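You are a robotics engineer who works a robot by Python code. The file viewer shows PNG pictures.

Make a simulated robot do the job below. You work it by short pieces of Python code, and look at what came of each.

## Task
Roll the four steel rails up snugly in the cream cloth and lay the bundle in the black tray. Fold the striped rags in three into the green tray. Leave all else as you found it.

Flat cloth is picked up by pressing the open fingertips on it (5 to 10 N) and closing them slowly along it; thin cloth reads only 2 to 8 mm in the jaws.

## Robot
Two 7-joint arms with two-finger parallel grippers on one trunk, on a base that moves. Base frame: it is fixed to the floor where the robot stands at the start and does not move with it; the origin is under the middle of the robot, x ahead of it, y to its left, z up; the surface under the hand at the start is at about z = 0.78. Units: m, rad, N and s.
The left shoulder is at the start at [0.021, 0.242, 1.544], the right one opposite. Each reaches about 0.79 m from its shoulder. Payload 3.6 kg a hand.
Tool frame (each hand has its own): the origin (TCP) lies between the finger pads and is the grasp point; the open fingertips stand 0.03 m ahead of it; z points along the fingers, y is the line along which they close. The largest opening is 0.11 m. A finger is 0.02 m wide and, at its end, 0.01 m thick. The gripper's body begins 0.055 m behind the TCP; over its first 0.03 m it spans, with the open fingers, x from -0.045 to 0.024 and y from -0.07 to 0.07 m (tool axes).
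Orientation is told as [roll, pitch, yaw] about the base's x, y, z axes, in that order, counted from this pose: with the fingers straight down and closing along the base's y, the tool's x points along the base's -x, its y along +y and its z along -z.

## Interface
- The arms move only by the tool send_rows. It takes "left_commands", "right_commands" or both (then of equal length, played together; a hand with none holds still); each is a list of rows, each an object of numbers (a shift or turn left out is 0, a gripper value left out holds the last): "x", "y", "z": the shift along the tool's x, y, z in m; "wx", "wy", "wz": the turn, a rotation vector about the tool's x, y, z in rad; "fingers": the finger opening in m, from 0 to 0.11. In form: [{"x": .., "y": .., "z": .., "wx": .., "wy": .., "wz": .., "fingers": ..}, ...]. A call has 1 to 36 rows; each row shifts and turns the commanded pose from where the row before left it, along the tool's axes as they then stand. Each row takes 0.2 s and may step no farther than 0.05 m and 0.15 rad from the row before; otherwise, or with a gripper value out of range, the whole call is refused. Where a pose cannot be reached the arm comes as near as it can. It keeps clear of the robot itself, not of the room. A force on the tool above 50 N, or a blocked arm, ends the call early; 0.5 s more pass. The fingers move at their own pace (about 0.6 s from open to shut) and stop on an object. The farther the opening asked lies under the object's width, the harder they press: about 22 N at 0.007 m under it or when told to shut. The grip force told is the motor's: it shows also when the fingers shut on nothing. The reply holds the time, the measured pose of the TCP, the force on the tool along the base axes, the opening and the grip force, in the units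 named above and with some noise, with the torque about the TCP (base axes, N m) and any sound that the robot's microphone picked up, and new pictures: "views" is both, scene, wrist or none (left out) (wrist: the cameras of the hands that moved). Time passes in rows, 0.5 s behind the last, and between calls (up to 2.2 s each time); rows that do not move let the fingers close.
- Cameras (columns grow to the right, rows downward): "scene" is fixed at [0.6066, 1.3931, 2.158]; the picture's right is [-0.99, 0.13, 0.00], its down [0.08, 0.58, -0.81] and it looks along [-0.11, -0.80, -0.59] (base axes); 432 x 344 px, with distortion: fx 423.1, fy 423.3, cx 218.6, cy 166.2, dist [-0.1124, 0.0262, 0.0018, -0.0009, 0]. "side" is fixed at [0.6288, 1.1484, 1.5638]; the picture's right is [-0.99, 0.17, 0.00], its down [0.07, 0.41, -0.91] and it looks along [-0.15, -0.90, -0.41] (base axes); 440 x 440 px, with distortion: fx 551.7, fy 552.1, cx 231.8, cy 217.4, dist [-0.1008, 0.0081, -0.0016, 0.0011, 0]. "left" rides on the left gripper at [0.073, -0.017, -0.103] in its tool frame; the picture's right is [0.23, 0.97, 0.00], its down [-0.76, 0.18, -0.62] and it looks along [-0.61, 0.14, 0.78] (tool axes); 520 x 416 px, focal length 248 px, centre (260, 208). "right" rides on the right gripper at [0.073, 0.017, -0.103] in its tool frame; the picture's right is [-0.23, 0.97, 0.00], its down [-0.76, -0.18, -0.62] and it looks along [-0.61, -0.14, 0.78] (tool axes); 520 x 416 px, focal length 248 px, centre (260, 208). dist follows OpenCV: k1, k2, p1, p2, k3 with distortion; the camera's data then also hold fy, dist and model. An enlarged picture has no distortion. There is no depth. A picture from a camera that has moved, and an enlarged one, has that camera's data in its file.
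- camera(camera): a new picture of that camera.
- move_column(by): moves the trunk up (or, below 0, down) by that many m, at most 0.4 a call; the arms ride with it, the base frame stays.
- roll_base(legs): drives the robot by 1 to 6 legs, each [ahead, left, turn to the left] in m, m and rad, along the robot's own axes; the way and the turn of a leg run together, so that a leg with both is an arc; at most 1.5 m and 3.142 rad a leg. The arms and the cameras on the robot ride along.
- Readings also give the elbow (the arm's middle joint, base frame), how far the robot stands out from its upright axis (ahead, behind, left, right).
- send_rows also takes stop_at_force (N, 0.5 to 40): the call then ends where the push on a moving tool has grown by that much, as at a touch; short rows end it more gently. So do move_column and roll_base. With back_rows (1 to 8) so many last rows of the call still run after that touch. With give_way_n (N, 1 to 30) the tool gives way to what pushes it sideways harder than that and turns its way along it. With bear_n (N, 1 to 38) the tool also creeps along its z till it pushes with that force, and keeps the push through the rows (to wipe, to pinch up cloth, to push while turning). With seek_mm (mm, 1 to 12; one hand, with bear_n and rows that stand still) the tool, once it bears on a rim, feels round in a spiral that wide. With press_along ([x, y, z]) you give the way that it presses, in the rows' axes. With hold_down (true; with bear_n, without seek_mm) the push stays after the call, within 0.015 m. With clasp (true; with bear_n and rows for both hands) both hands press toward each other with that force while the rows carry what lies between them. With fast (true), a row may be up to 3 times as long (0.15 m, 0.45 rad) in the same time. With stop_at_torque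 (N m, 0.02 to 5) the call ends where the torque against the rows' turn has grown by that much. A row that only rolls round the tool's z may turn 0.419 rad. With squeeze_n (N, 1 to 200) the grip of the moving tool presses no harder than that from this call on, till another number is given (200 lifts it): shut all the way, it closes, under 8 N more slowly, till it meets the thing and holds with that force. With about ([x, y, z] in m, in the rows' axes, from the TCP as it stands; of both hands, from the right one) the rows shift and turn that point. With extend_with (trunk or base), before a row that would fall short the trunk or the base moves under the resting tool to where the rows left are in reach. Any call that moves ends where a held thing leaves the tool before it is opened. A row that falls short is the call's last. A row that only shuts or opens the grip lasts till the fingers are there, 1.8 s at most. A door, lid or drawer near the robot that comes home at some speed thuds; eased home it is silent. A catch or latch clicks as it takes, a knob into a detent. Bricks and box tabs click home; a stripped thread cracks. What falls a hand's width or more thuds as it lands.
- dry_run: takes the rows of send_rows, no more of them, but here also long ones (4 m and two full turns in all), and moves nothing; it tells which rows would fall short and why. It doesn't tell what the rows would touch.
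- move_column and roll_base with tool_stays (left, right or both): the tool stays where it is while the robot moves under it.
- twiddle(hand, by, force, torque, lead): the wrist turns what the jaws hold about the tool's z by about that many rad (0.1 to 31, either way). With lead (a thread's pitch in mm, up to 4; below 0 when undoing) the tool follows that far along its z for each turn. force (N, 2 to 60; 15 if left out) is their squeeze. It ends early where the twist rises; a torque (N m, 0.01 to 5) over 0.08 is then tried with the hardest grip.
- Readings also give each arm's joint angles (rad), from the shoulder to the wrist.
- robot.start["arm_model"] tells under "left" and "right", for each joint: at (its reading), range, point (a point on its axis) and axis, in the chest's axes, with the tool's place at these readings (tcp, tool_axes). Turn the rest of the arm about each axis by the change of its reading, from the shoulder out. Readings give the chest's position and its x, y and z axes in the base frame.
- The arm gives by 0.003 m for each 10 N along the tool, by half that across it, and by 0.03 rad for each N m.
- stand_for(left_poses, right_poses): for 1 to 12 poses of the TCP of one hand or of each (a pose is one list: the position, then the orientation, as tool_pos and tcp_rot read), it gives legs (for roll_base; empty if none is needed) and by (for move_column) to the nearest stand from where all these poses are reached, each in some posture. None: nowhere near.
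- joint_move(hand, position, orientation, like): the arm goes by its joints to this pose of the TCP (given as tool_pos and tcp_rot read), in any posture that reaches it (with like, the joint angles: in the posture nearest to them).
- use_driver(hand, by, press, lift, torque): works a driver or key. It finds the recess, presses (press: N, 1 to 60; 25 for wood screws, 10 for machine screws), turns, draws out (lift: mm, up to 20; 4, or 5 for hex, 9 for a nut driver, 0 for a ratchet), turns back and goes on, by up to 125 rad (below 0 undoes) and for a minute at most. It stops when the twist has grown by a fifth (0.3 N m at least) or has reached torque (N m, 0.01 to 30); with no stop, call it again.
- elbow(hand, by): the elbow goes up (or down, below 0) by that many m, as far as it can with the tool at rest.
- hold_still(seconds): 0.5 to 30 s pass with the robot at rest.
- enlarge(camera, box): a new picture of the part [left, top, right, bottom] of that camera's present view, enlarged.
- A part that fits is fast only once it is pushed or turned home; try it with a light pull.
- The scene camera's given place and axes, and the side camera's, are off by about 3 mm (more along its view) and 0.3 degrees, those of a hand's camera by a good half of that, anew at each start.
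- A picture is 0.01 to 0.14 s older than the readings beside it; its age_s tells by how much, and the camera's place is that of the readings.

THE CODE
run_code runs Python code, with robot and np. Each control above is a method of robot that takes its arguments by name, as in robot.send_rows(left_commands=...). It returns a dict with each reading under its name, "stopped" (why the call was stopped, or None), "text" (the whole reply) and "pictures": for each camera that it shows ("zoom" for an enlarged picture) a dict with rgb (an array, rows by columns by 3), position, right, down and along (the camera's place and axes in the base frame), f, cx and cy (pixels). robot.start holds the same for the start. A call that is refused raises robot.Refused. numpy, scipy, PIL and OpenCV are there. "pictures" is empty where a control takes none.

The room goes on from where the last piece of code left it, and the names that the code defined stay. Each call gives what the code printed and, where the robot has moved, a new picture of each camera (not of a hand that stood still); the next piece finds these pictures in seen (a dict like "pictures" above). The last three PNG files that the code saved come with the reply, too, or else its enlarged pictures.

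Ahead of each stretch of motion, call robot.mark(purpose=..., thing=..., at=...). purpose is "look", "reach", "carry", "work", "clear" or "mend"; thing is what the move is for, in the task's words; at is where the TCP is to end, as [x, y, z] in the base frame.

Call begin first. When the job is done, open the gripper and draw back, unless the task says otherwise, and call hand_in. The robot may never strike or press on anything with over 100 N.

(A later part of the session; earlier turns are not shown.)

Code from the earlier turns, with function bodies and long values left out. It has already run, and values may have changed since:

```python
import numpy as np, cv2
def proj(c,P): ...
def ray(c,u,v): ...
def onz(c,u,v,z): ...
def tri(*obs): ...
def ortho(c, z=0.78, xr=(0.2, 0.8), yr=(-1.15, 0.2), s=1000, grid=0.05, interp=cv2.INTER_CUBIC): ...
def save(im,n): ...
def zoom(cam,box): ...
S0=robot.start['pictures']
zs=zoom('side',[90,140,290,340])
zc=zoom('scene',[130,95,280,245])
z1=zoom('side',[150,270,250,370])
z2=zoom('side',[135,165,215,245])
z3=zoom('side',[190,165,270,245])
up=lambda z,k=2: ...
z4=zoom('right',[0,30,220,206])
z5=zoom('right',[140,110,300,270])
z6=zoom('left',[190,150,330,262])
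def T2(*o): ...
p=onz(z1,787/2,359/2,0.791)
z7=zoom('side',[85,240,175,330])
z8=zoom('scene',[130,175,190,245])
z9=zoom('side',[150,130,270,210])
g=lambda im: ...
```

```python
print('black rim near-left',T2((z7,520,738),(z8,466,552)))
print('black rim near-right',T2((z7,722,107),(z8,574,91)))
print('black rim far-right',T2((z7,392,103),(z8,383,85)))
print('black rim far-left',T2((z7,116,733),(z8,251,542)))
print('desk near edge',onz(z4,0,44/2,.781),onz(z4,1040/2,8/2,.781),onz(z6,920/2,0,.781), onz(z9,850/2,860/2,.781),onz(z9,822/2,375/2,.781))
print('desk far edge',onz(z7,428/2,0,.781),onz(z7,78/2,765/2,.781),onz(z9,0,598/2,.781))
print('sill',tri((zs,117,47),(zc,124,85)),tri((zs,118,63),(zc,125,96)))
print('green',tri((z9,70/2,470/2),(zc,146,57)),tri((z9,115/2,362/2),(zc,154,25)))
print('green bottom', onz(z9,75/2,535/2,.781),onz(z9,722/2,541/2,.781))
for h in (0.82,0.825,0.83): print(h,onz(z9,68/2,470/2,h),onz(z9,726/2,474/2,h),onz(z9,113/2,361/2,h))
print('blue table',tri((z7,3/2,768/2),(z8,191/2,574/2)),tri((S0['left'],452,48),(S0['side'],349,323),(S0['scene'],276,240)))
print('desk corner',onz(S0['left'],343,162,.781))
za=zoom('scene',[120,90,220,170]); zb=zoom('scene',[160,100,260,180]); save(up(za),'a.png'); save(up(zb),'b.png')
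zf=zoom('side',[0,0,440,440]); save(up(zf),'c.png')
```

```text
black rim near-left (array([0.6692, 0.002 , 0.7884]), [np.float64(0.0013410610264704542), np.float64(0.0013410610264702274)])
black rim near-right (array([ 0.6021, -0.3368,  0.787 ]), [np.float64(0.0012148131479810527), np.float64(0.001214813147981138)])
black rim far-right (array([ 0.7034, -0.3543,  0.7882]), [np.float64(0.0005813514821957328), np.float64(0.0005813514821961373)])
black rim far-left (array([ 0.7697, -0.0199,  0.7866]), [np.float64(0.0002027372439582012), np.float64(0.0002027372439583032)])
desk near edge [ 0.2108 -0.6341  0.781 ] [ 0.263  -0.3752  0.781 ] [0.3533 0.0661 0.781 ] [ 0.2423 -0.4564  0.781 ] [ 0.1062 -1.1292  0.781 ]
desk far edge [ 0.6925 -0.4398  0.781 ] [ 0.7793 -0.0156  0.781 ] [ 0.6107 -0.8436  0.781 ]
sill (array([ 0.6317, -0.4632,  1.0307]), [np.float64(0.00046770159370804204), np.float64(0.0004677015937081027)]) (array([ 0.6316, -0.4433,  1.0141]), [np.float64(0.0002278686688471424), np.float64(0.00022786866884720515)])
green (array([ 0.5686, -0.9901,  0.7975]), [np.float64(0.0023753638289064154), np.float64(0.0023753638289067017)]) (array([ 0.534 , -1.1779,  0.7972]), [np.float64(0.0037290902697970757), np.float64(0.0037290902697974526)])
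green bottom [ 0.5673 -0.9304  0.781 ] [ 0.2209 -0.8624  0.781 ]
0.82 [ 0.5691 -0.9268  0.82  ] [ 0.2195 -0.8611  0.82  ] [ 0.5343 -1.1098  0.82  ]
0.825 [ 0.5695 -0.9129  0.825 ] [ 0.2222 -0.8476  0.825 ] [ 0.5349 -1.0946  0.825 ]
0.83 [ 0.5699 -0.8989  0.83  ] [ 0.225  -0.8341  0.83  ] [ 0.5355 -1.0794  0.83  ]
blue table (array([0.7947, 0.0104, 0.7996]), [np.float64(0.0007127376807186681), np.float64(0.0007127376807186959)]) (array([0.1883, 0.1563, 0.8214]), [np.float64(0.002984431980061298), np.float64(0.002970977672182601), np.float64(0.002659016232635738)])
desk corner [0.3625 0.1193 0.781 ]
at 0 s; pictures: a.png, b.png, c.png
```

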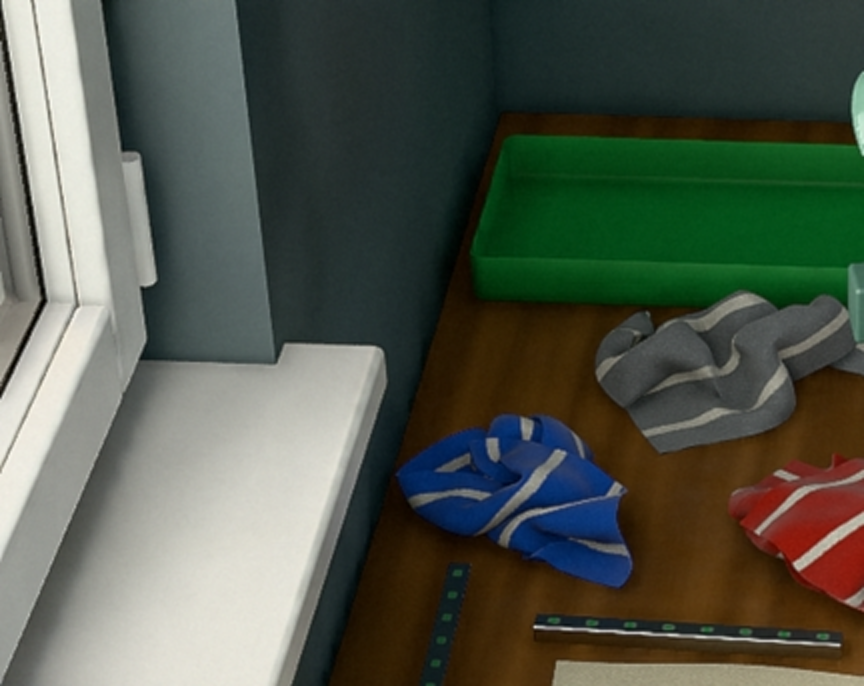

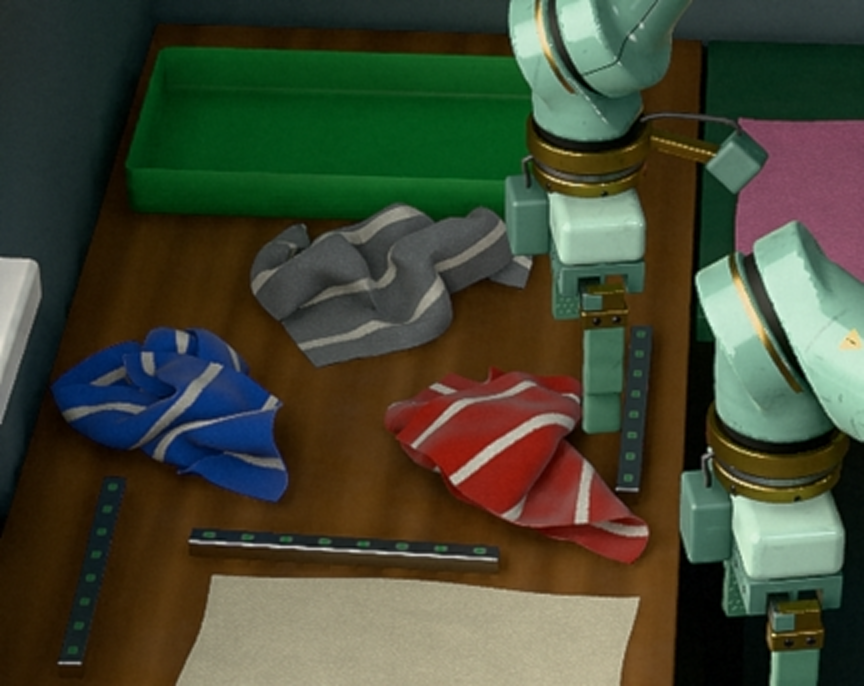

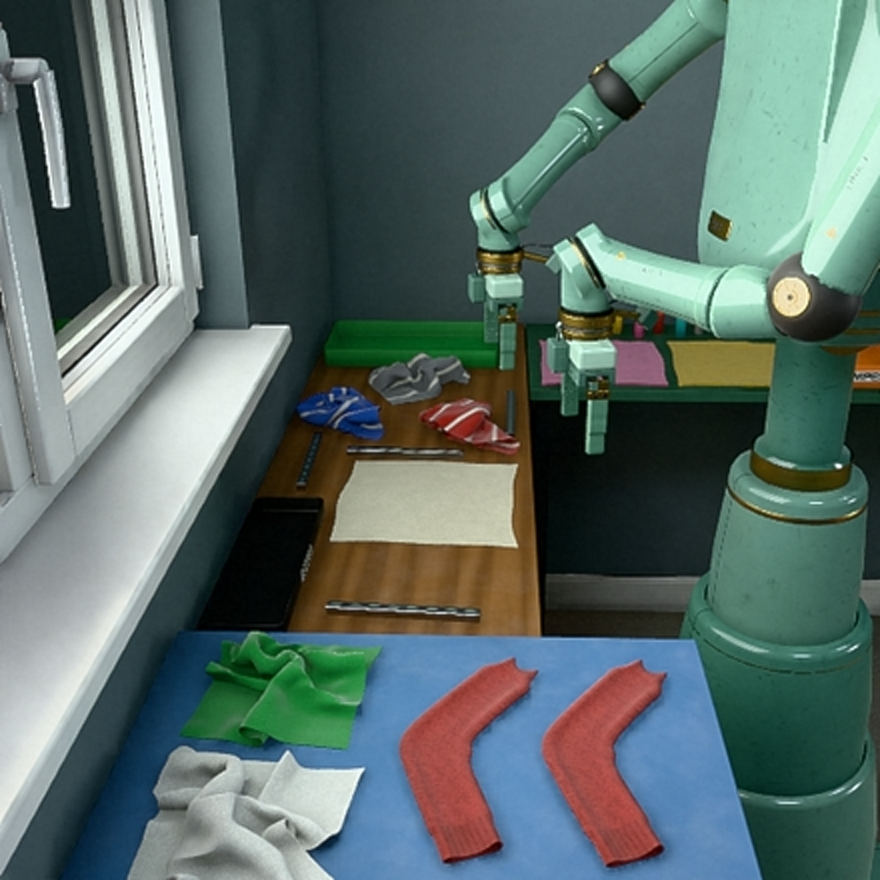

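```python
from scipy.optimize import least_squares
from scipy.spatial.transform import Rotation as Rot
TH=np.radians(-11.6)
RD=Rot.from_euler('z',TH).as_matrix()
def W(u,v=None,z=None):
    p=np.array(u,float) if v is None else np.array([u,v,z],float)
    return p@RD.T
def D(p): return np.asarray(p)@RD
def adj(c,x):
    R=Rot.from_rotvec(x[3:6]).as_matrix(); d=dict(c)
    d['position']=c['position']+x[:3]
    for k in('right','down','along'): d[k]=R@c[k]
    return d
obs={ # name: (height above desk, [(cam,pic,u,v)])
'r1n':(.012,[('side',z1,744,342),('left',z6,609,301)]),
'r1_6':(.012,[('side',z1,314,318),('left',z6,375,642),('scene',z8,718,481)]),
'r1f':(.012,[('side',z1,143,310),('scene',z8,614,471)]),
'r1_4':(.012,[('side',z1,485,327.5),('left',z6,460,518),('scene',z8,823,491)]),
'r2n':(.013-.001,[('side',z3,413,673),('right',z5,342,153),('scene',zb,482,551)]),
'r2f':(.012,[('side',z2,437,658),('right',z5,429,609),('scene',zb,209,535)]),
'r3r':(.012,[('side',z2,232,588),('right',z5,338,740),('scene',zb,113,485)]),
'r3l':(.012,[('side',z2,141,844),('scene',zb,74,642)]),
'r4l':(.012,[('side',z3,719,556),('right',z4,473,196),('scene',zb,630,478)]),
'r4r':(.012,[('side',z3,722,344),('scene',zb,641,333)]),
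'B':(.001,[('side',z2,443,733),('right',z5,506,576),('scene',zb,212,575)]),
'C':(.001,[('side',z3,762,751),('right',z4,909,122),('scene',zb,639,597)]),
'A':(.001,[('side',z7,755,321),('scene',z8,594,237)]),
}
names=list(obs); cams=['side','scene','left','right']
x0=np.concatenate([np.zeros(24),[0.781]]+[onz(obs[n][1][0][1],obs[n][1][0][2]/2,obs[n][1][0][3]/2,.781+obs[n][0])[:2] for n in names])
def res(x):
    r=[]
    for i,cn in enumerate(cams):
        sp,sr=(0.003,0.004) if i<2 else (0.003,0.004)
        r+=list(x[6*i:6*i+3]/sp)+list(x[6*i+3:6*i+6]/sr)
    r.append((x[24]-0.78)/0.004)
    P={}
    for j,n in enumerate(names):
        p=np.array([x[25+2*j],x[26+2*j],x[24]+obs[n][0]]);P[n]=p
        for cn,c,u,v in obs[n][1]:
            i=cams.index(cn); cc=adj(c,x[6*i:6*i+6]); uv,dep=proj(cc,p)
            r+=list((uv-np.array([u,v])/2)/c['f']*dep/0.0005)
    for a,b in(('r1n','r1f'),('r2n','r2f'),('r3r','r3l'),('r4l','r4r')): r.append((np.linalg.norm(P[a]-P[b])-0.175)/0.0007)
    return np.array(r)
s=least_squares(res,x0); x=s.x
print('cost',s.cost,'zt',x[24])
CAL={cn:x[6*i:6*i+6] for i,cn in enumerate(cams)}; print(CAL)
PT={n:D(np.array([x[25+2*j],x[26+2*j],x[24]+obs[n][0]])) for j,n in enumerate(names)}
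for n in names: print(n,PT[n])
ZT=x[24]
A=lambda c,n: adj(c,CAL[n])
sd=lambda c: A(c,'side'); sc=lambda c: A(c,'scene')
def TD(*o):
    p,e=tri(*o); return D(p),np.round(e,4)
for nm,a,b in(('blk NL',(520,738),(466,552)),('blk NR',(722,107),(574,91)),('blk FR',(392,103),(383,85)),('blk FL',(116,733),(251,542))):
    print(nm,TD((sd(z7),a[0]/2,a[1]/2),(sc(z8),b[0]/2,b[1]/2)))
print('sill notch',TD((sd(zf),253/2,325/2),(sc(za),283/2,343/2)), 'corner',TD((sd(zf),289/2,326/2),(sc(za),380/2,347/2)))
print('green',TD((sd(z9),70/2,470/2),(sc(za),473/2,255/2)),TD((sd(z9),115/2,362/2),(sc(za),507/2,137/2)))
print('blue table',TD((sd(z7),3/2,768/2),(sc(z8),191/2,574/2)))
```

```text
cost 33.574619153734574 zt 0.7791717602678451
{'side': array([-0.0004,  0.0045, -0.0023, -0.0027, -0.0046,  0.002 ]), 'scene': array([ 0.0013, -0.0022, -0.001 ,  0.0041,  0.0014,  0.0032]), 'left': array([-0.001 , -0.0027,  0.0014, -0.0018, -0.0012, -0.0016]), 'right': array([ 0.0002,  0.0004,  0.0023, -0.0006, -0.0015, -0.0032])}
r1n [0.4225 0.1036 0.7912]
r1_6 [0.5468 0.0956 0.7912]
r1f [0.597  0.0925 0.7912]
r1_4 [0.497  0.0987 0.7912]
r2n [ 0.4611 -0.3805  0.7912]
r2f [ 0.6368 -0.3857  0.7912]
r3r [ 0.7076 -0.4359  0.7912]
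r3l [ 0.7047 -0.2626  0.7912]
r4l [ 0.3695 -0.469   0.7912]
r4r [ 0.3687 -0.6446  0.7912]
B [ 0.6317 -0.3577  0.7802]
C [ 0.3576 -0.3527  0.7802]
A [ 0.634  -0.0868  0.7802]
blk NL (array([0.6523, 0.1674, 0.8085]), array([0.0005, 0.0005]))
blk NR (array([ 0.6551, -0.1681,  0.8084]), array([0.0004, 0.0004]))
blk FR (array([ 0.7546, -0.1616,  0.8118]), array([0., 0.]))
blk FL (array([0.7519, 0.1694, 0.8095]), array([0.0003, 0.0003]))
sill notch (array([ 0.7793, -0.3274,  1.0299]), array([0.0018, 0.0018])) corner (array([ 0.7223, -0.3305,  1.0277]), array([0.001, 0.001]))
green (array([ 0.7512, -0.7951,  0.8213]), array([0.0009, 0.0009])) (array([ 0.7522, -0.9717,  0.8244]), array([0.0006, 0.0006]))
blue table (array([0.7698, 0.2032, 0.8221]), array([0.0003, 0.0003]))
at 0 s; pictures: none, as the robot has not moved
```

```python
def omap(c,z=0.78,ur=(0.3,0.8),vr=(-1.05,0.25),s=1000,grid=0.05,lab=None,gam=1.0):
    us=ur[1]-np.arange(int(round((ur[1]-ur[0])*s)))/s
    vs=vr[1]-np.arange(int(round((vr[1]-vr[0])*s)))/s
    U,V=np.meshgrid(us,vs,indexing='ij')
    uv,dep=proj(c,W(np.stack([U,V,np.full_like(U,z)],-1)))
    uv=uv-0.5; uv[dep<0.01]=-10
    im=cv2.remap(c['rgb'],uv[...,0].astype(np.float32),uv[...,1].astype(np.float32),cv2.INTER_CUBIC)
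    if gam!=1: im=(255*(im/255.)**gam).astype(np.uint8)
    if grid:
        ov=im.copy()
        gu=np.arange(np.ceil(ur[0]/grid-1e-6)*grid,ur[1]+1e-6,grid); gv=np.arange(np.ceil(vr[0]/grid-1e-6)*grid,vr[1]+1e-6,grid)
        for x in gu: r=int(round((ur[1]-x)*s)); cv2.line(ov,(0,r),(im.shape[1],r),(0,255,255),1)
        for y in gv: r=int(round((vr[1]-y)*s)); cv2.line(ov,(r,0),(r,im.shape[0]),(0,255,255),1)
        im=cv2.addWeighted(im,0.7,ov,0.3,0)
        for x in gu: r=int(round((ur[1]-x)*s)); cv2.putText(im,'%.2f'%x,(0,r-2),0,0.4,(255,255,0),1,cv2.LINE_AA)
        for y in gv: r=int(round((vr[1]-y)*s)); cv2.putText(im,'%.2f'%y,(r-18,12),0,0.4,(255,255,0),1,cv2.LINE_AA)
    return im
R0=np.diag([-1.,1,-1])
def rpy2R(r): return Rot.from_euler('xyz',r).as_matrix()@R0
def R2rpy(R): return Rot.from_matrix(R@R0.T).as_euler('xyz')
def ORI(yaw=0,lu=0,lv=0):
    # yaw in desk axes (deg); lu: fingers point toward +u by lu deg; lv: fingers point toward +v
    return RD@Rot.from_euler('y',-np.radians(lu)).as_matrix()@Rot.from_euler('x',np.radians(lv)).as_matrix()@Rot.from_euler('z',np.radians(yaw)).as_matrix()@R0
def pose6(p,R): return [float(a) for a in list(W(p))+list(R2rpy(R))]
save(omap(A(S0['right'],'right'),ur=(0.3,0.7),vr=(-0.5,0.0),s=2000),'a.png')
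save(omap(sd(zs),z=0.78),'b.png')
L=[pose6((0.51,0.098,0.811),ORI(0)),pose6((0.46,-0.22,0.811),ORI(-90)),pose6((0.37,-0.14,0.811),ORI(-90)),pose6((0.62,-0.14,0.811),ORI(-90)),pose6((0.69,0.06,0.82),ORI(-90,25))]
Rr=[pose6((0.549,-0.383,0.811),ORI(0)),pose6((0.706,-0.37,0.811),ORI(90,5,20)),pose6((0.369,-0.557,0.811),ORI(90)),pose6((0.37,-0.30,0.811),ORI(90)),pose6((0.62,-0.3,0.811),ORI(90))]
print(robot.stand_for(left_poses=L,right_poses=Rr))
print(robot.stand_for(left_poses=L,right_poses=Rr+[pose6((0.69,-0.06,0.82),ORI(90,25))]))
print(D(ORI(90,5,20)[:,2]),D(ORI(90)[:,0]))
```

```text
{'stopped': None, 'text': 'legs: [[0.075, -0.15, 0.0], [0.0, 0.0, -0.262]]\nby: -0.4', 'legs': [[0.075, -0.15, 0.0], [0.0, 0.0, -0.262]], 'by': -0.4, 'pictures': {}}
{'stopped': None, 'text': 'legs: [[0.075, -0.15, 0.0], [0.0, 0.0, -0.262]]\nby: -0.4', 'legs': [[0.075, -0.15, 0.0], [0.0, 0.0, -0.262]], 'by': -0.4, 'pictures': {}}
[ 0.0819  0.342  -0.9361] [-0. -1.  0.]
at 0 s; pictures: scene, side, a.png, b.png
```

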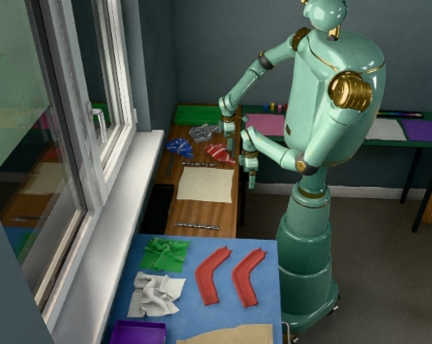

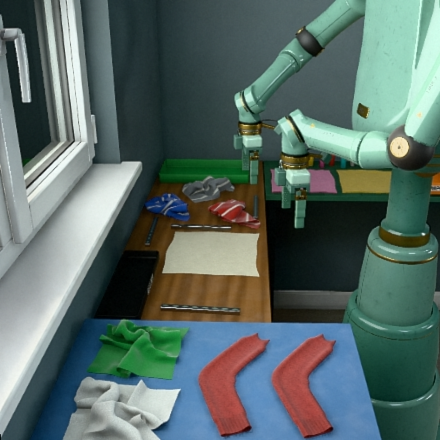

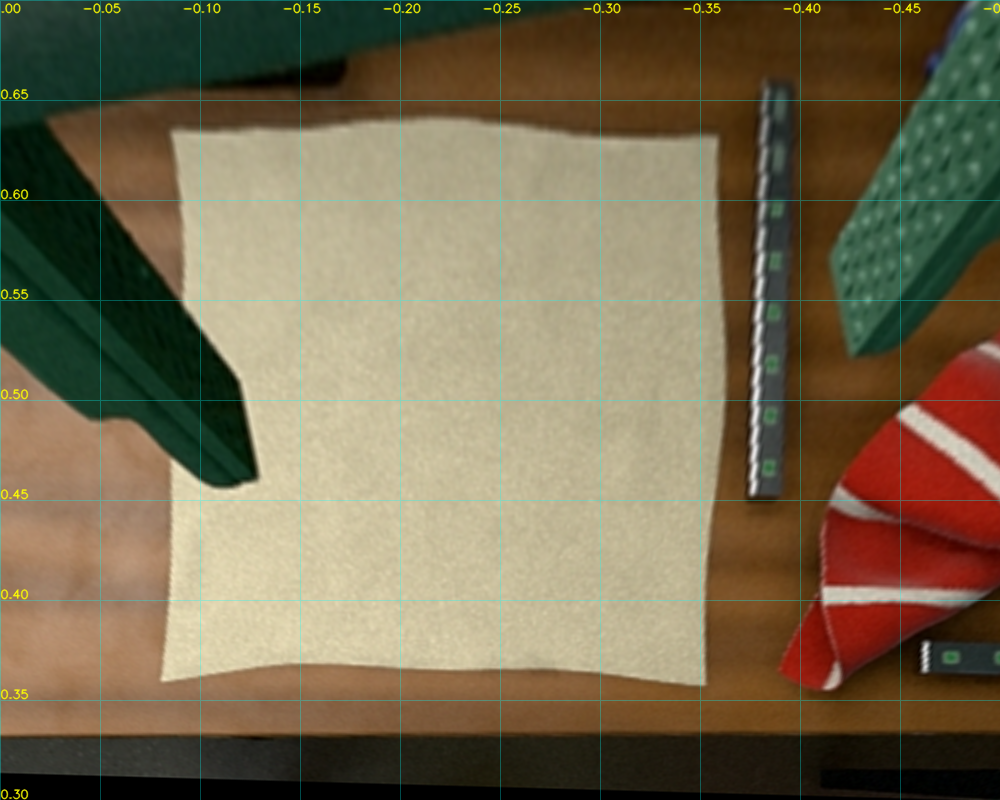

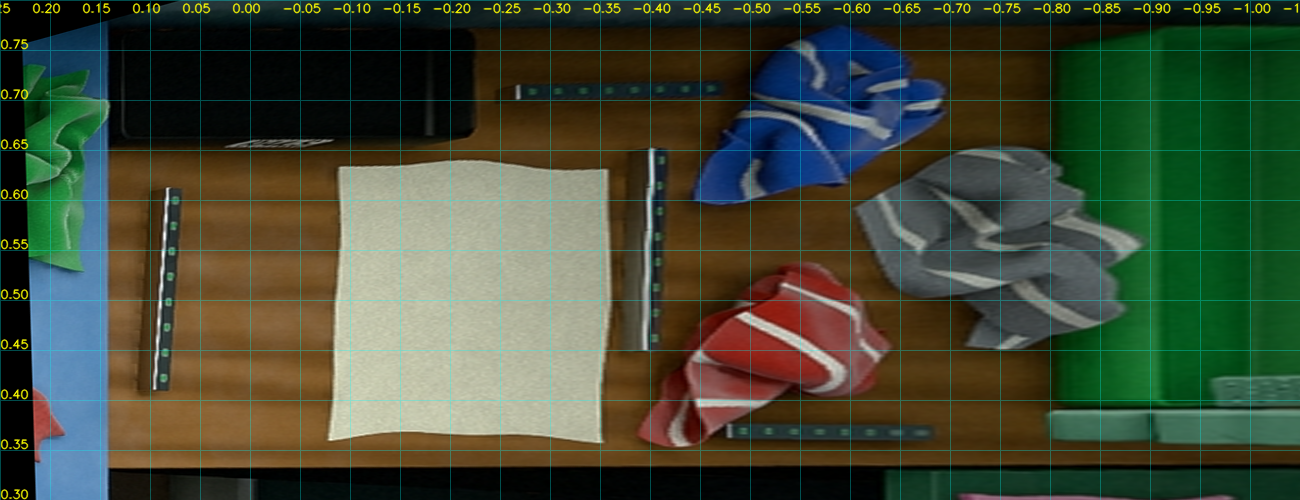

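```python
from scipy.interpolate import PchipInterpolator
ST=dict(robot.start); PICS={}
def upd(r):
    for k,v in r.items():
        if k not in('pictures','text'): ST[k]=v
    PICS.update(r.get('pictures',{})); return r
def state(h):
    p=D(ST[h+'_tool_pos']); R=RD.T@rpy2R(ST[h+'_tcp_rot']); z=R[:,2]
    lv=np.degrees(np.arcsin(z[1])); lu=np.degrees(np.arctan2(z[0],-z[2]))
    Q=(RD.T@ORI(0,lu,lv)@R0.T).T@R@R0.T
    yaw=np.degrees(np.arctan2(Q[1,0],Q[0,0]))
    if h=='right' and yaw<-100: yaw+=360
    if h=='left' and yaw>100: yaw-=360
    return np.array([*p,yaw,lu,lv,ST[h+'_gripper_width']])
def show(r=None):
    if r is not None and r.get('stopped'): print('STOPPED:',r['stopped'])
    for h in('left','right'):
        s=state(h); print(h,'p',s[:3].round(4),'o',s[3:6].round(1),'w',round(s[6],4),'gf',ST[h+'_gripper_force'],'F',D(ST[h+'_wrist_force']).round(1),'elb',D(ST[h+'_elbow']).round(2),'q',np.round(ST[h+'_joint angles'],2))
def mark(purpose,thing,at): robot.mark(purpose=purpose,thing=thing,at=[float(a) for a in W(np.array(at[:3],float))])
def base_leg(u,v,hd):
    x,y,h=ST['robot x, y, heading']; t=W(u,v,0)[:2]-[x,y]; th=np.radians(hd)+TH-h
    c,s=np.cos(-h),np.sin(-h); d=np.array([c*t[0]-s*t[1],s*t[0]+c*t[1]])
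    if abs(th)>1e-4:
        V=np.array([[np.sin(th),-(1-np.cos(th))],[1-np.cos(th),np.sin(th)]])/th; d=np.linalg.solve(V,d)
    return [float(d[0]),float(d[1]),float(th)]
def showbase():
    x,y,h=ST['robot x, y, heading']; print('base',D([x,y,0])[:2].round(3),'hd',round(np.degrees(h-TH),1),'chest',D(ST['chest position']).round(3),np.round(ST['chest axes'],3).tolist(),ST['stands out'],ST['trunk travel left (down, up)'])
mark('reach','steel rails',(0.45,-0.5,1.03))
r=upd(robot.roll_base(legs=[base_leg(0.12,-0.16,0)])); print(r['stopped']); showbase(); show()
P1={k:robot.camera(camera=k)['pictures'][k] for k in('left','right')}
zr1=zoom('right',[60,20,320,228]); zr2=zoom('right',[0,60,200,220])
save(up(zr1),'a.png')
mark('reach','steel rails',(0.45,-0.5,0.94))
r=upd(robot.move_column(by=-0.09)); print(r['stopped'])
r=upd(robot.move_column(by=-0.24,tool_stays='both')); print(r['stopped']); showbase(); show()
```

```text
None
base [ 0.122 -0.16 ] hd -0.0 chest [ 0.122 -0.157  1.544] [[0.98, -0.2, -0.003], [0.2, 0.98, -0.0], [0.003, -0.0, 1.0]] [0.39, 0.33, 0.3, 0.56] [-0.657, 0.106]
left p [ 0.4022 -0.1955  1.0342] o [ 0.1 -0.1  0.6] w 0.1099 gf 0.0 F [-0.1  0.2  0.4] elb [0.25 0.05 1.25] q [ 0.33 -0.03 -1.08  1.38  0.89 -1.92  1.68]
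right p [ 0.4489 -0.4976  1.036 ] o [ 0.3 -0.3 -0. ] w 0.1099 gf 0.0 F [-0.1  0.3 -0.2] elb [ 0.24 -0.64  1.37] q [ 0.47  0.96 -1.14  1.64  1.29 -1.31  1.06]
None
None
base [ 0.122 -0.16 ] hd -0.0 chest [ 0.132 -0.158  1.381] [[0.979, -0.2, -0.03], [0.2, 0.98, 0.0], [0.029, -0.006, 1.0]] [0.38, 0.33, 0.3, 0.58] [-0.492, 0.271]
left p [ 0.4029 -0.1962  0.9444] o [ 0.1 -0.1  0.5] w 0.1099 gf 0.0 F [-0.   0.1  0. ] elb [0.25 0.04 1.08] q [ 0.29 -0.06 -0.97  1.65  1.05 -2.35  1.88]
right p [ 0.4491 -0.4982  0.9463] o [ 0.2 -0.2 -0. ] w 0.1099 gf 0.1 F [ 0.   0.  -0.2] elb [ 0.24 -0.66  1.24] q [ 0.46  1.09 -1.    1.9   1.41 -1.52  1.19]
at 7 s; pictures: scene, right, left, side, a.png
```

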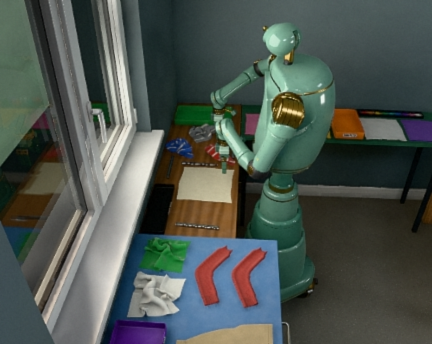

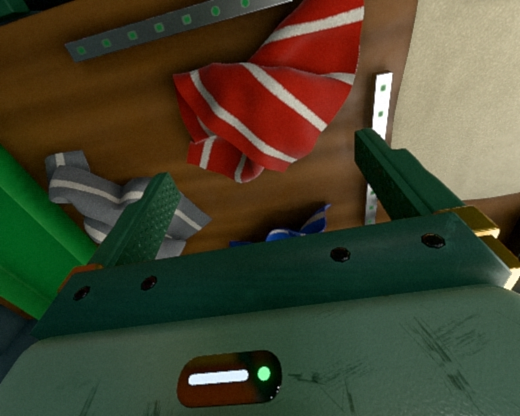

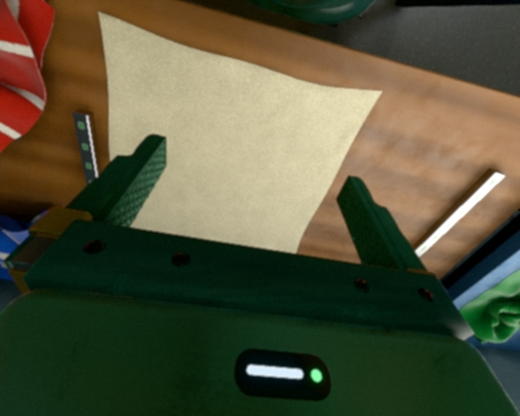

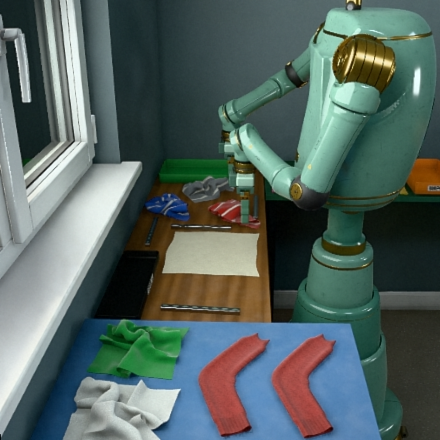

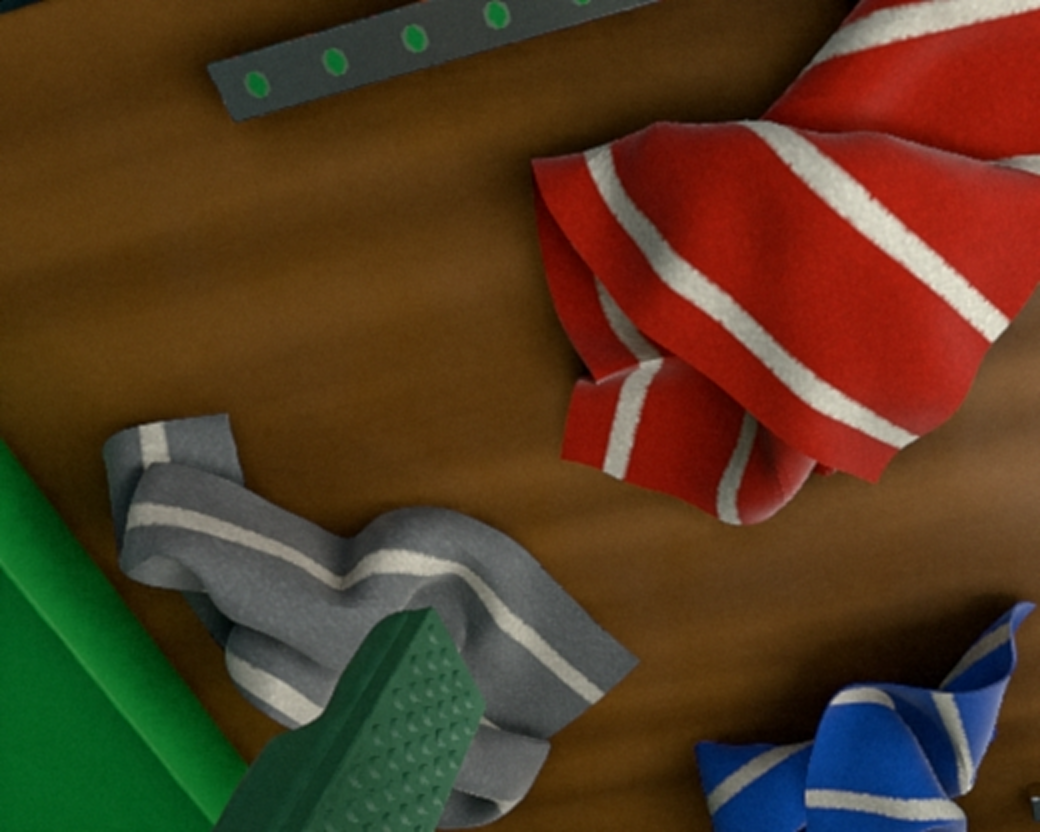

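```python
print(r['text'][:1500])
def traj(cur,wps,ns):
    pts=[np.array(cur,float)]
    for w in wps:
        w=list(w)+[None]*(7-len(w))
        pts.append(np.array([pts[-1][i] if a is None else a for i,a in enumerate(w)],float))
    pts=np.array(pts); t=np.concatenate([[0],np.cumsum(ns)])
    from scipy.interpolate import CubicHermiteSpline
    if len(t)>2: dv=PchipInterpolator(t,pts).derivative()(t)
    else: dv=np.zeros_like(pts)
    dv[0]=0.4*(pts[1]-pts[0])/ns[0]; dv[-1]=0.2*(pts[-1]-pts[-2])/ns[-1]
    return CubicHermiteSpline(t,pts,dv)(np.arange(t[-1]+1))
def rows_of(S,fing=True):
    rows=[];ok=True
    for a,b in zip(S[:-1],S[1:]):
        Ra,Rb=ORI(*a[3:6]),ORI(*b[3:6]); d=Ra.T@W(b[:3]-a[:3]); w=Rot.from_matrix(Ra.T@Rb).as_rotvec()
        if np.linalg.norm(d)>0.0495 or np.linalg.norm(w)>0.149: ok=False
        row=dict(x=float(d[0]),y=float(d[1]),z=float(d[2]),wx=float(w[0]),wy=float(w[1]),wz=float(w[2]))
        if fing: row['fingers']=float(np.clip(b[6],0,0.11))
        rows.append(row)
    return rows,ok
FC={'left':0.11,'right':0.11}
def plan(L=None,R=None,sp=0.036,ns=None,start=None):
    H={h:w for h,w in(('left',L),('right',R)) if w}
    k=len(next(iter(H.values()))); sp=np.broadcast_to(sp,(k,))
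    cur={h:(state(h) if not start or h not in start else np.array(start[h],float)) for h in H}
    for h in H: cur[h][6]=FC[h]
    if ns is None:
        ns=np.ones(k,int)
        for h,wps in H.items():
            P=traj(cur[h],wps,[1]*k)
            for i in range(k):
                an=Rot.from_matrix(ORI(*P[i,3:6]).T@ORI(*P[i+1,3:6])).magnitude()
                an=max(an,np.radians(abs(P[i+1,3]-P[i,3])))
                ns[i]=max(ns[i],int(np.ceil(np.linalg.norm(P[i+1,:3]-P[i,:3])/sp[i])),int(np.ceil(an/0.115)))
    ns=np.array(ns)
    for it in range(30):
        out={};bad=set();Ss={}
        for h,wps in H.items():
            S=traj(cur[h],wps,ns);Ss[h]=S
            fing=any(len(w)>6 and w[6] is not None for w in wps)
            out[h+'_commands'],ok=rows_of(S,fing)
            if not ok:
                t=np.cumsum(ns)
                for j,rw in enumerate(out[h+'_commands']):
                    if np.linalg.norm([rw['x'],rw['y'],rw['z']])>0.0495 or np.linalg.norm([rw['wx'],rw['wy'],rw['wz']])>0.149: bad.add(int(np.searchsorted(t,j,side='right')))
        if not bad: break
        for b in bad: ns[b]+=1
    return out,Ss
def dry(L=None,R=None,**k):
    out,S=plan(L,R,**k); n=len(next(iter(out.values())))
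    if n>36:
        out={h+'_commands':rows_of(np.vstack([s[:-1:2],s[-1:]]),False)[0] for h,s in S.items()}
    print(n,'rows:',robot.dry_run(**out)['text'])
def go(L=None,R=None,sp=0.036,ns=None,start=None,quiet=False,**kw):
    out,S=plan(L,R,sp,ns,start); n=len(next(iter(out.values())))
    for i in range(0,n,36):
        r=upd(robot.send_rows(**{k:v[i:i+36] for k,v in out.items()},**kw))
        if r['stopped']: break
    for h,s in S.items():
        if 'fingers' in out[h+'_commands'][-1]: FC[h]=float(s[-1,6])
    extra=[l for l in r['text'].split('\n') if not l.startswith(('t:','left_','right_','trunk','robot x','stands','chest'))]
    if extra: print(extra)
    if not quiet: show(r)
    elif r['stopped']: print('STOPPED',r['stopped'])
    return r
def grip(L=None,R=None,n=1,**kw):
    a={}
    if L is not None: a['left_commands']=[{'fingers':L}]*n; FC['left']=L
    if R is not None: a['right_commands']=[{'fingers':R}]*n; FC['right']=R
    r=upd(robot.send_rows(**a,**kw))
    print('grip',ST['left_gripper_width'],ST['left_gripper_force'],ST['right_gripper_width'],ST['right_gripper_force'],r['stopped']); return r
dry(L=[(0.51,0.098,0.93,-3.6,0,0,0.05),(0.51,0.098,0.811)],R=[(0.549,-0.383,0.93,-1.7,0,0,0.035),(0.549,-0.383,0.811)])
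```

```text
t: 6.6
left_tool_pos: [0.3552, -0.2732, 0.9444]
left_tcp_rot: [0.008, 0.002, -0.201]
left_wrist_force: [0.0, 0.1, 0.0]
left_ft_torque: [-0.01, 0.0, 0.0]
left_gripper_width: 0.1099
left_gripper_force: 0.0
left_joint angles: [0.286, -0.065, -0.969, 1.648, 1.054, -2.351, 1.885]
left_elbow: [0.2491, -0.0099, 1.085]
left hand out of reach, approached as far as the arm can: row 1
right_tool_pos: [0.3398, -0.5783, 0.9463]
right_tcp_rot: [0.0, 0.004, -0.199]
right_wrist_force: [0.0, 0.0, -0.2]
right_ft_torque: [0.0, 0.01, 0.0]
right_gripper_width: 0.1099
right_gripper_force: 0.1
right_joint angles: [0.457, 1.093, -0.995, 1.899, 1.414, -1.518, 1.189]
right_elbow: [0.0968, -0.6981, 1.237]
trunk travel left (down, up): [-0.492, 0.271]
robot x, y, heading: [0.0874, -0.1812, -0.203]
stands out: [0.38, 0.33, 0.3, 0.58]
chest position: [0.0976, -0.181, 1.3807]
chest axes: [[0.9794, -0.1998, -0.0298], [0.1999, 0.9798, 0.0002], [0.0292, -0.0062, 0.9996]]
13 rows: every row is in reach
at 7 s; pictures: scene, side
```

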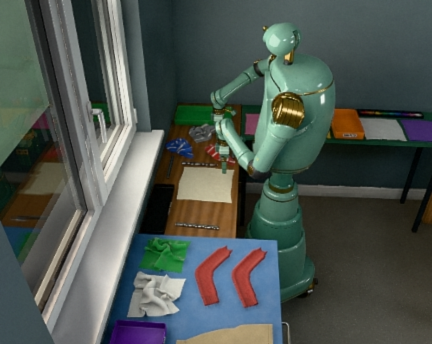

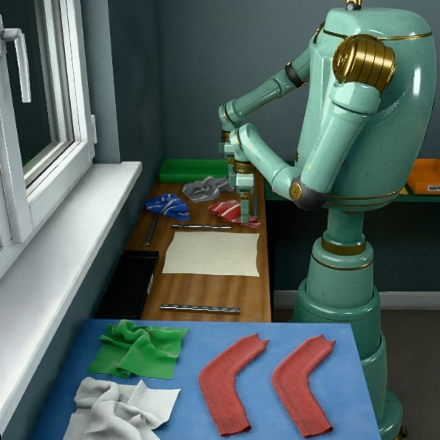

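```python
mark('reach','steel rails',(0.549,-0.383,0.87))
go(L=[(0.51,0.098,0.944,-3.6,0,0,0.045)],R=[(0.549,-0.383,0.946,-1.7,0,0,0.036)],quiet=True)
r=upd(robot.move_column(by=-0.08)); print(r['stopped']); showbase(); show()
def cam(k):
    c=robot.camera(camera=k)['pictures'][k]; return c
def plugs(c,minA=4):
    im=c['rgb'].astype(float); R_,G,B=im[...,0],im[...,1],im[...,2]
    m=((G>R_*1.25+8)&(G>B*1.15+5)&(G>70)).astype(np.uint8)
    n,lab,st,ce=cv2.connectedComponentsWithStats(m)
    return [(ce[i][0]+.5,ce[i][1]+.5,st[i,4]) for i in range(1,n) if st[i,4]>=minA and st[i,4]<4000 and st[i,4]>0.45*st[i,2]*st[i,3] and 0.3<st[i,2]/st[i,3]<3.3]
zl=zoom('left',[130,0,390,260]); zr=zoom('right',[130,0,390,260])
for z in(zl,zr):
    print([ (round(u),round(v),a,D(onz(z,u,v,0.7915))[:2].round(4).tolist()) for u,v,a in plugs(z,20)])
save(np.hstack([zl['rgb'],zr['rgb']]),'a.png')
```

```text
["left joints allow a turn about the tool's z of: [4.189, -2.269]", "right joints allow a turn about the tool's z of: [1.571, -4.363]"]
None
base [ 0.122 -0.16 ] hd -0.0 chest [ 0.145 -0.157  1.299] [[0.978, -0.2, -0.066], [0.2, 0.98, 0.0], [0.064, -0.013, 0.998]] [0.48, 0.33, 0.51, 0.5] [-0.412, 0.351]
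left p [0.5098 0.0988 0.8649] o [-3.6 -0.1  0.1] w 0.0449 gf 0.1 F [ 0.1  0.2 -0.1] elb [0.29 0.28 1.08] q [ 0.5   0.74 -0.85  1.78  1.4  -1.87  1.28]
right p [ 0.5491 -0.3827  0.8659] o [-1.4 -0.2  0. ] w 0.036 gf 0.1 F [-0.3  0.3 -0.2] elb [ 0.34 -0.58  1.11] q [ 0.77  0.69 -1.13  1.63  1.46 -1.74  1.39]
[(301, 76, np.int32(214), [0.45, 0.1038]), (284, 145, np.int32(143), [0.4746, 0.1023]), (269, 202, np.int32(94), [0.4992, 0.1008]), (258, 251, np.int32(60), [0.5238, 0.0993]), (247, 293, np.int32(45), [0.5485, 0.0978]), (352, 296, np.int32(25), [0.5414, 0.1528]), (238, 329, np.int32(44), [0.5731, 0.0962]), (498, 389, np.int32(2699), [0.5944, 0.267]), (230, 360, np.int32(47), [0.5976, 0.0947])]
[(224, 60, np.int32(265), [0.4857, -0.3804]), (241, 132, np.int32(213), [0.5106, -0.3811]), (255, 192, np.int32(166), [0.5353, -0.3818]), (267, 242, np.int32(111), [0.5602, -0.3825]), (277, 285, np.int32(89), [0.585, -0.3831]), (213, 286, np.int32(23), [0.5774, -0.4156]), (215, 297, np.int32(63), [0.584, -0.4168]), (214, 309, np.int32(49), [0.5911, -0.4197]), (286, 322, np.int32(81), [0.6099, -0.3837]), (294, 355, np.int32(73), [0.6347, -0.3843])]
at 10 s; pictures: scene, right, left, side, a.png
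```

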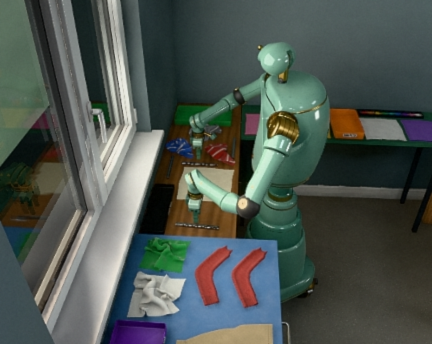

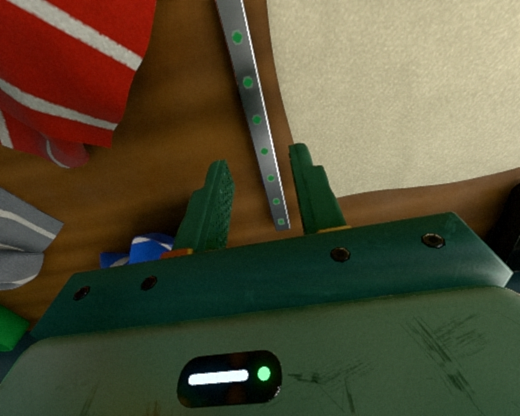

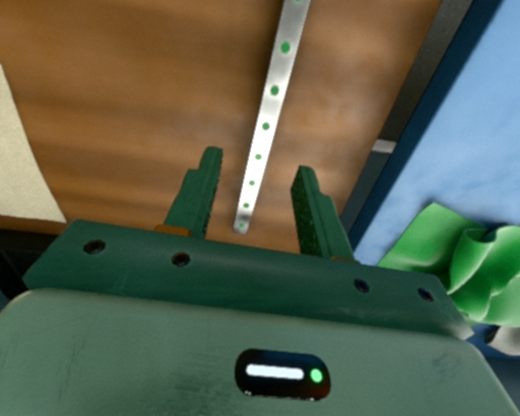

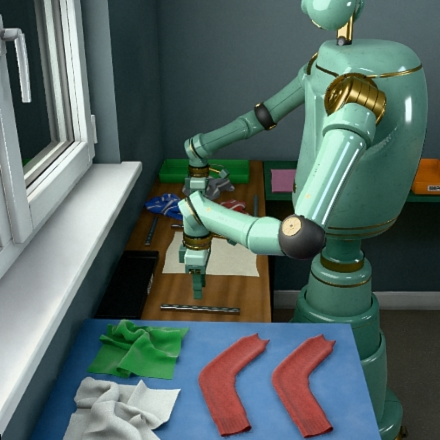

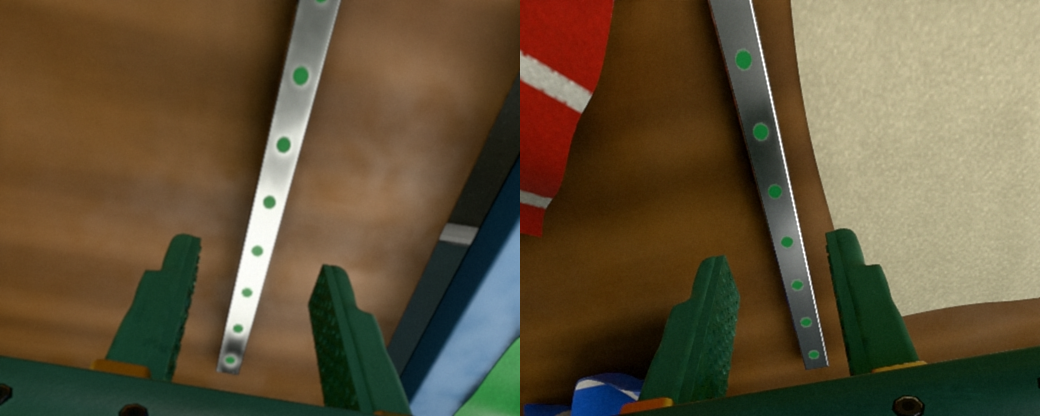

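```python
mark('reach','steel rails',(0.549,-0.383,0.812))
r=upd(robot.move_column(by=-0.035)); showbase()
go(L=[(0.5125,0.1,0.8115,-3.5,0,0,0.03)],R=[(0.5485,-0.3828,0.8125,-1.5,0,0,0.024)],ns=[4])
grip(L=0.0,R=0.0); show()
zl=zoom('left',[130,0,390,260]); zr=zoom('right',[130,0,390,260])
save(np.hstack([zl['rgb'],zr['rgb']]),'a.png')
def toolpts(z,h,zt):
    # plug places in the tool frame, on the plane z_tool=zt
    R=rpy2R(ST[h+'_tcp_rot']); p=np.array(ST[h+'_tool_pos']); o=R.T@(z['position']-p); out=[]
    for u,v,a in plugs(z,20):
        d=R.T@ray(z,u,v); q=o+d*(zt-o[2])/d[2]
        if abs(q[1])<0.006: out.append(q[:2])
    return np.array(sorted(out,key=lambda q:q[0]))
print(toolpts(zl,'left',0.022),toolpts(zr,'right',0.022))
```

```text
base [ 0.122 -0.16 ] hd -0.0 chest [ 0.153 -0.157  1.264] [[0.976, -0.199, -0.087], [0.2, 0.98, 0.0], [0.085, -0.017, 0.996]] [0.48, 0.33, 0.53, 0.5] [-0.377, 0.386]
["left joints allow a turn about the tool's z of: [4.189, -1.745]", "right joints allow a turn about the tool's z of: [1.571, -4.363]"]
left p [0.5123 0.0998 0.8109] o [-3.7 -0.2  0.1] w 0.029 gf 0.0 F [0.  0.3 0.2] elb [0.3  0.29 1.07] q [ 0.61  0.79 -1.03  1.75  1.38 -1.7   1.27]
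right p [ 0.5488 -0.3835  0.8117] o [-1.7  0.2  0.1] w 0.0229 gf 0.1 F [-0.4  0.3 -0.2] elb [ 0.34 -0.58  1.07] q [ 0.77  0.7  -1.17  1.62  1.41 -1.66  1.38]
grip 0.0151 21.7 0.0151 21.2 None
left p [0.5123 0.0998 0.8111] o [-3.7 -0.2  0.1] w 0.0151 gf 21.7 F [0.2 0.  0.3] elb [0.3  0.29 1.07] q [ 0.61  0.79 -1.03  1.75  1.38 -1.7   1.27]
right p [ 0.5483 -0.3835  0.8119] o [-1.7  0.2 -0. ] w 0.0151 gf 21.2 F [ 0.2  0.4 -0.2] elb [ 0.34 -0.58  1.07] q [ 0.77  0.7  -1.17  1.62  1.41 -1.66  1.38]
[[-0.0386 -0.0011]
 [-0.0134 -0.001 ]
 [ 0.0119 -0.001 ]
 [ 0.0368 -0.0012]
 [ 0.0618 -0.0012]] [[-0.0375 -0.0012]
 [-0.0124 -0.0004]
 [ 0.0377 -0.0006]
 [ 0.0628 -0.0006]]
at 14 s; pictures: scene, right, left, side, a.png
```

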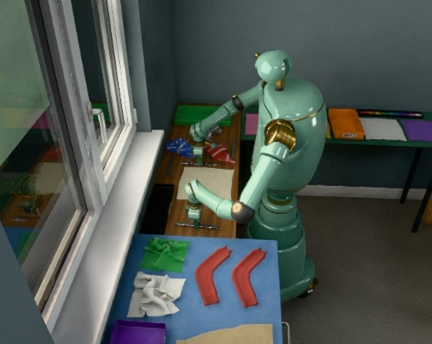

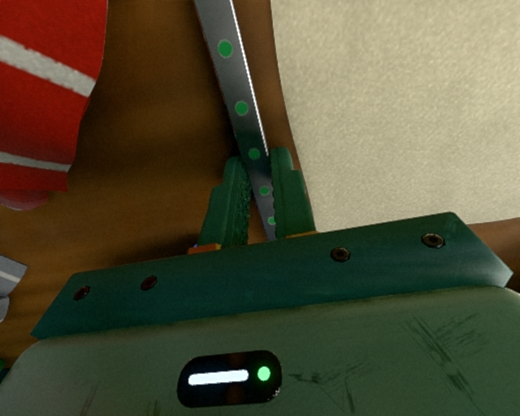

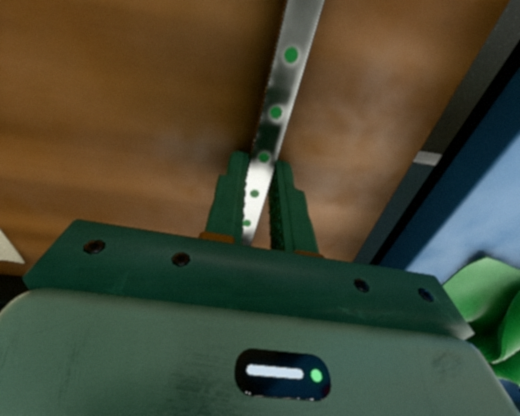

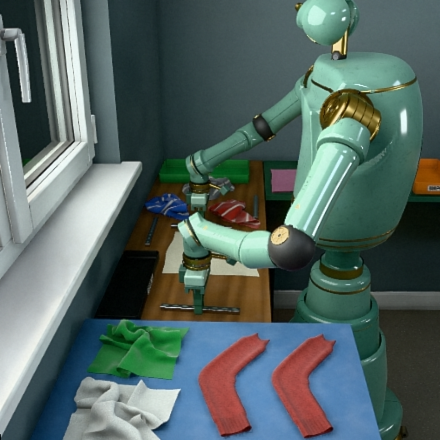

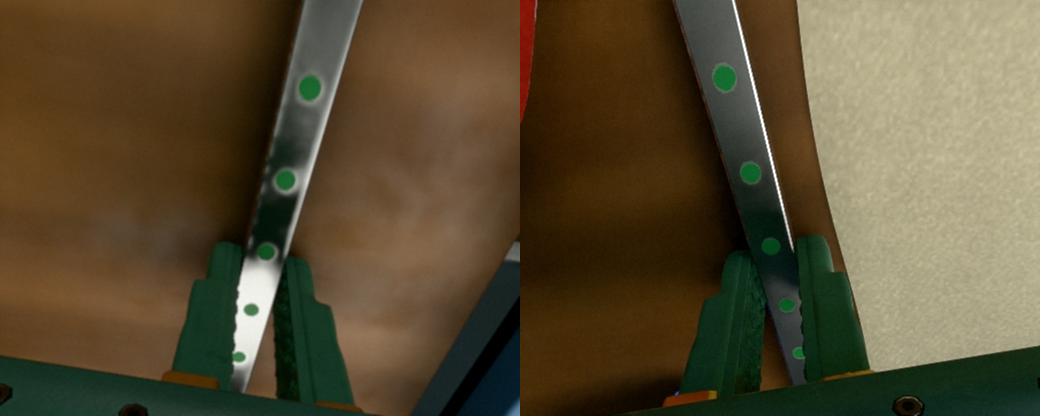

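```python
Lw=[(0.510,0.09,0.845,-8),(0.475,-0.10,0.86,-60),(0.4565,-0.222,0.84,-90),(0.4565,-0.222,0.819,-90)]
Rw=[(0.548,-0.384,0.85,0),(0.53,-0.41,0.895,45),(0.505,-0.42,0.895,85),(0.50,-0.42,0.895,90)]
dry(L=Lw,R=Rw,ns=[3,9,6,3])
mark('carry','steel rails',(0.4565,-0.222,0.812))
go(L=Lw,R=Rw,ns=[3,9,6,3])
go(L=[(0.4565,-0.222,0.807,-90,0,0)],ns=[4],stop_at_force=3)
```

```text
21 rows: every row is in reach
["left joints allow a turn about the tool's z of: [3.491, -2.793]", "right joints allow a turn about the tool's z of: [2.967, -2.967]"]
left p [ 0.4571 -0.2221  0.82  ] o [-89.5  -0.2  -0. ] w 0.0151 gf 21.9 F [ 0.  -0.2 -2.7] elb [0.38 0.06 1.03] q [ 0.8   0.   -1.41  1.45  1.33 -1.93  0.43]
right p [ 0.4997 -0.4199  0.8956] o [90.1  0.2  0. ] w 0.0151 gf 21.8 F [ 1.8 -1.9 -0.9] elb [ 0.32 -0.64  1.12] q [ 0.82  0.96 -1.14  2.01  1.6  -1.81 -0.04]
["left joints allow a turn about the tool's z of: [3.316, -2.793]", "stopped in row 4 (left hand): the force on the tool changed by as much as was asked; the commanded pose now lies on the row's line, as far along as the tool got"]
STOPPED: stopped in row 4 (left hand): the force on the tool changed by as much as was asked; the commanded pose now lies on the row's line, as far along as the tool got
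left p [ 0.4571 -0.2224  0.8108] o [-90.    0.2   0.2] w 0.0151 gf 21.6 F [-0.2  0.1 -1.3] elb [0.38 0.05 1.03] q [ 0.79 -0.   -1.42  1.42  1.3  -1.9   0.4 ]
right p [ 0.5002 -0.4198  0.8959] o [90.1  0.2  0. ] w 0.0151 gf 22.2 F [ 1.8 -2.1 -1. ] elb [ 0.32 -0.64  1.12] q [ 0.82  0.96 -1.14  2.01  1.61 -1.81 -0.04]
at 20 s; pictures: scene, right, left, side
```

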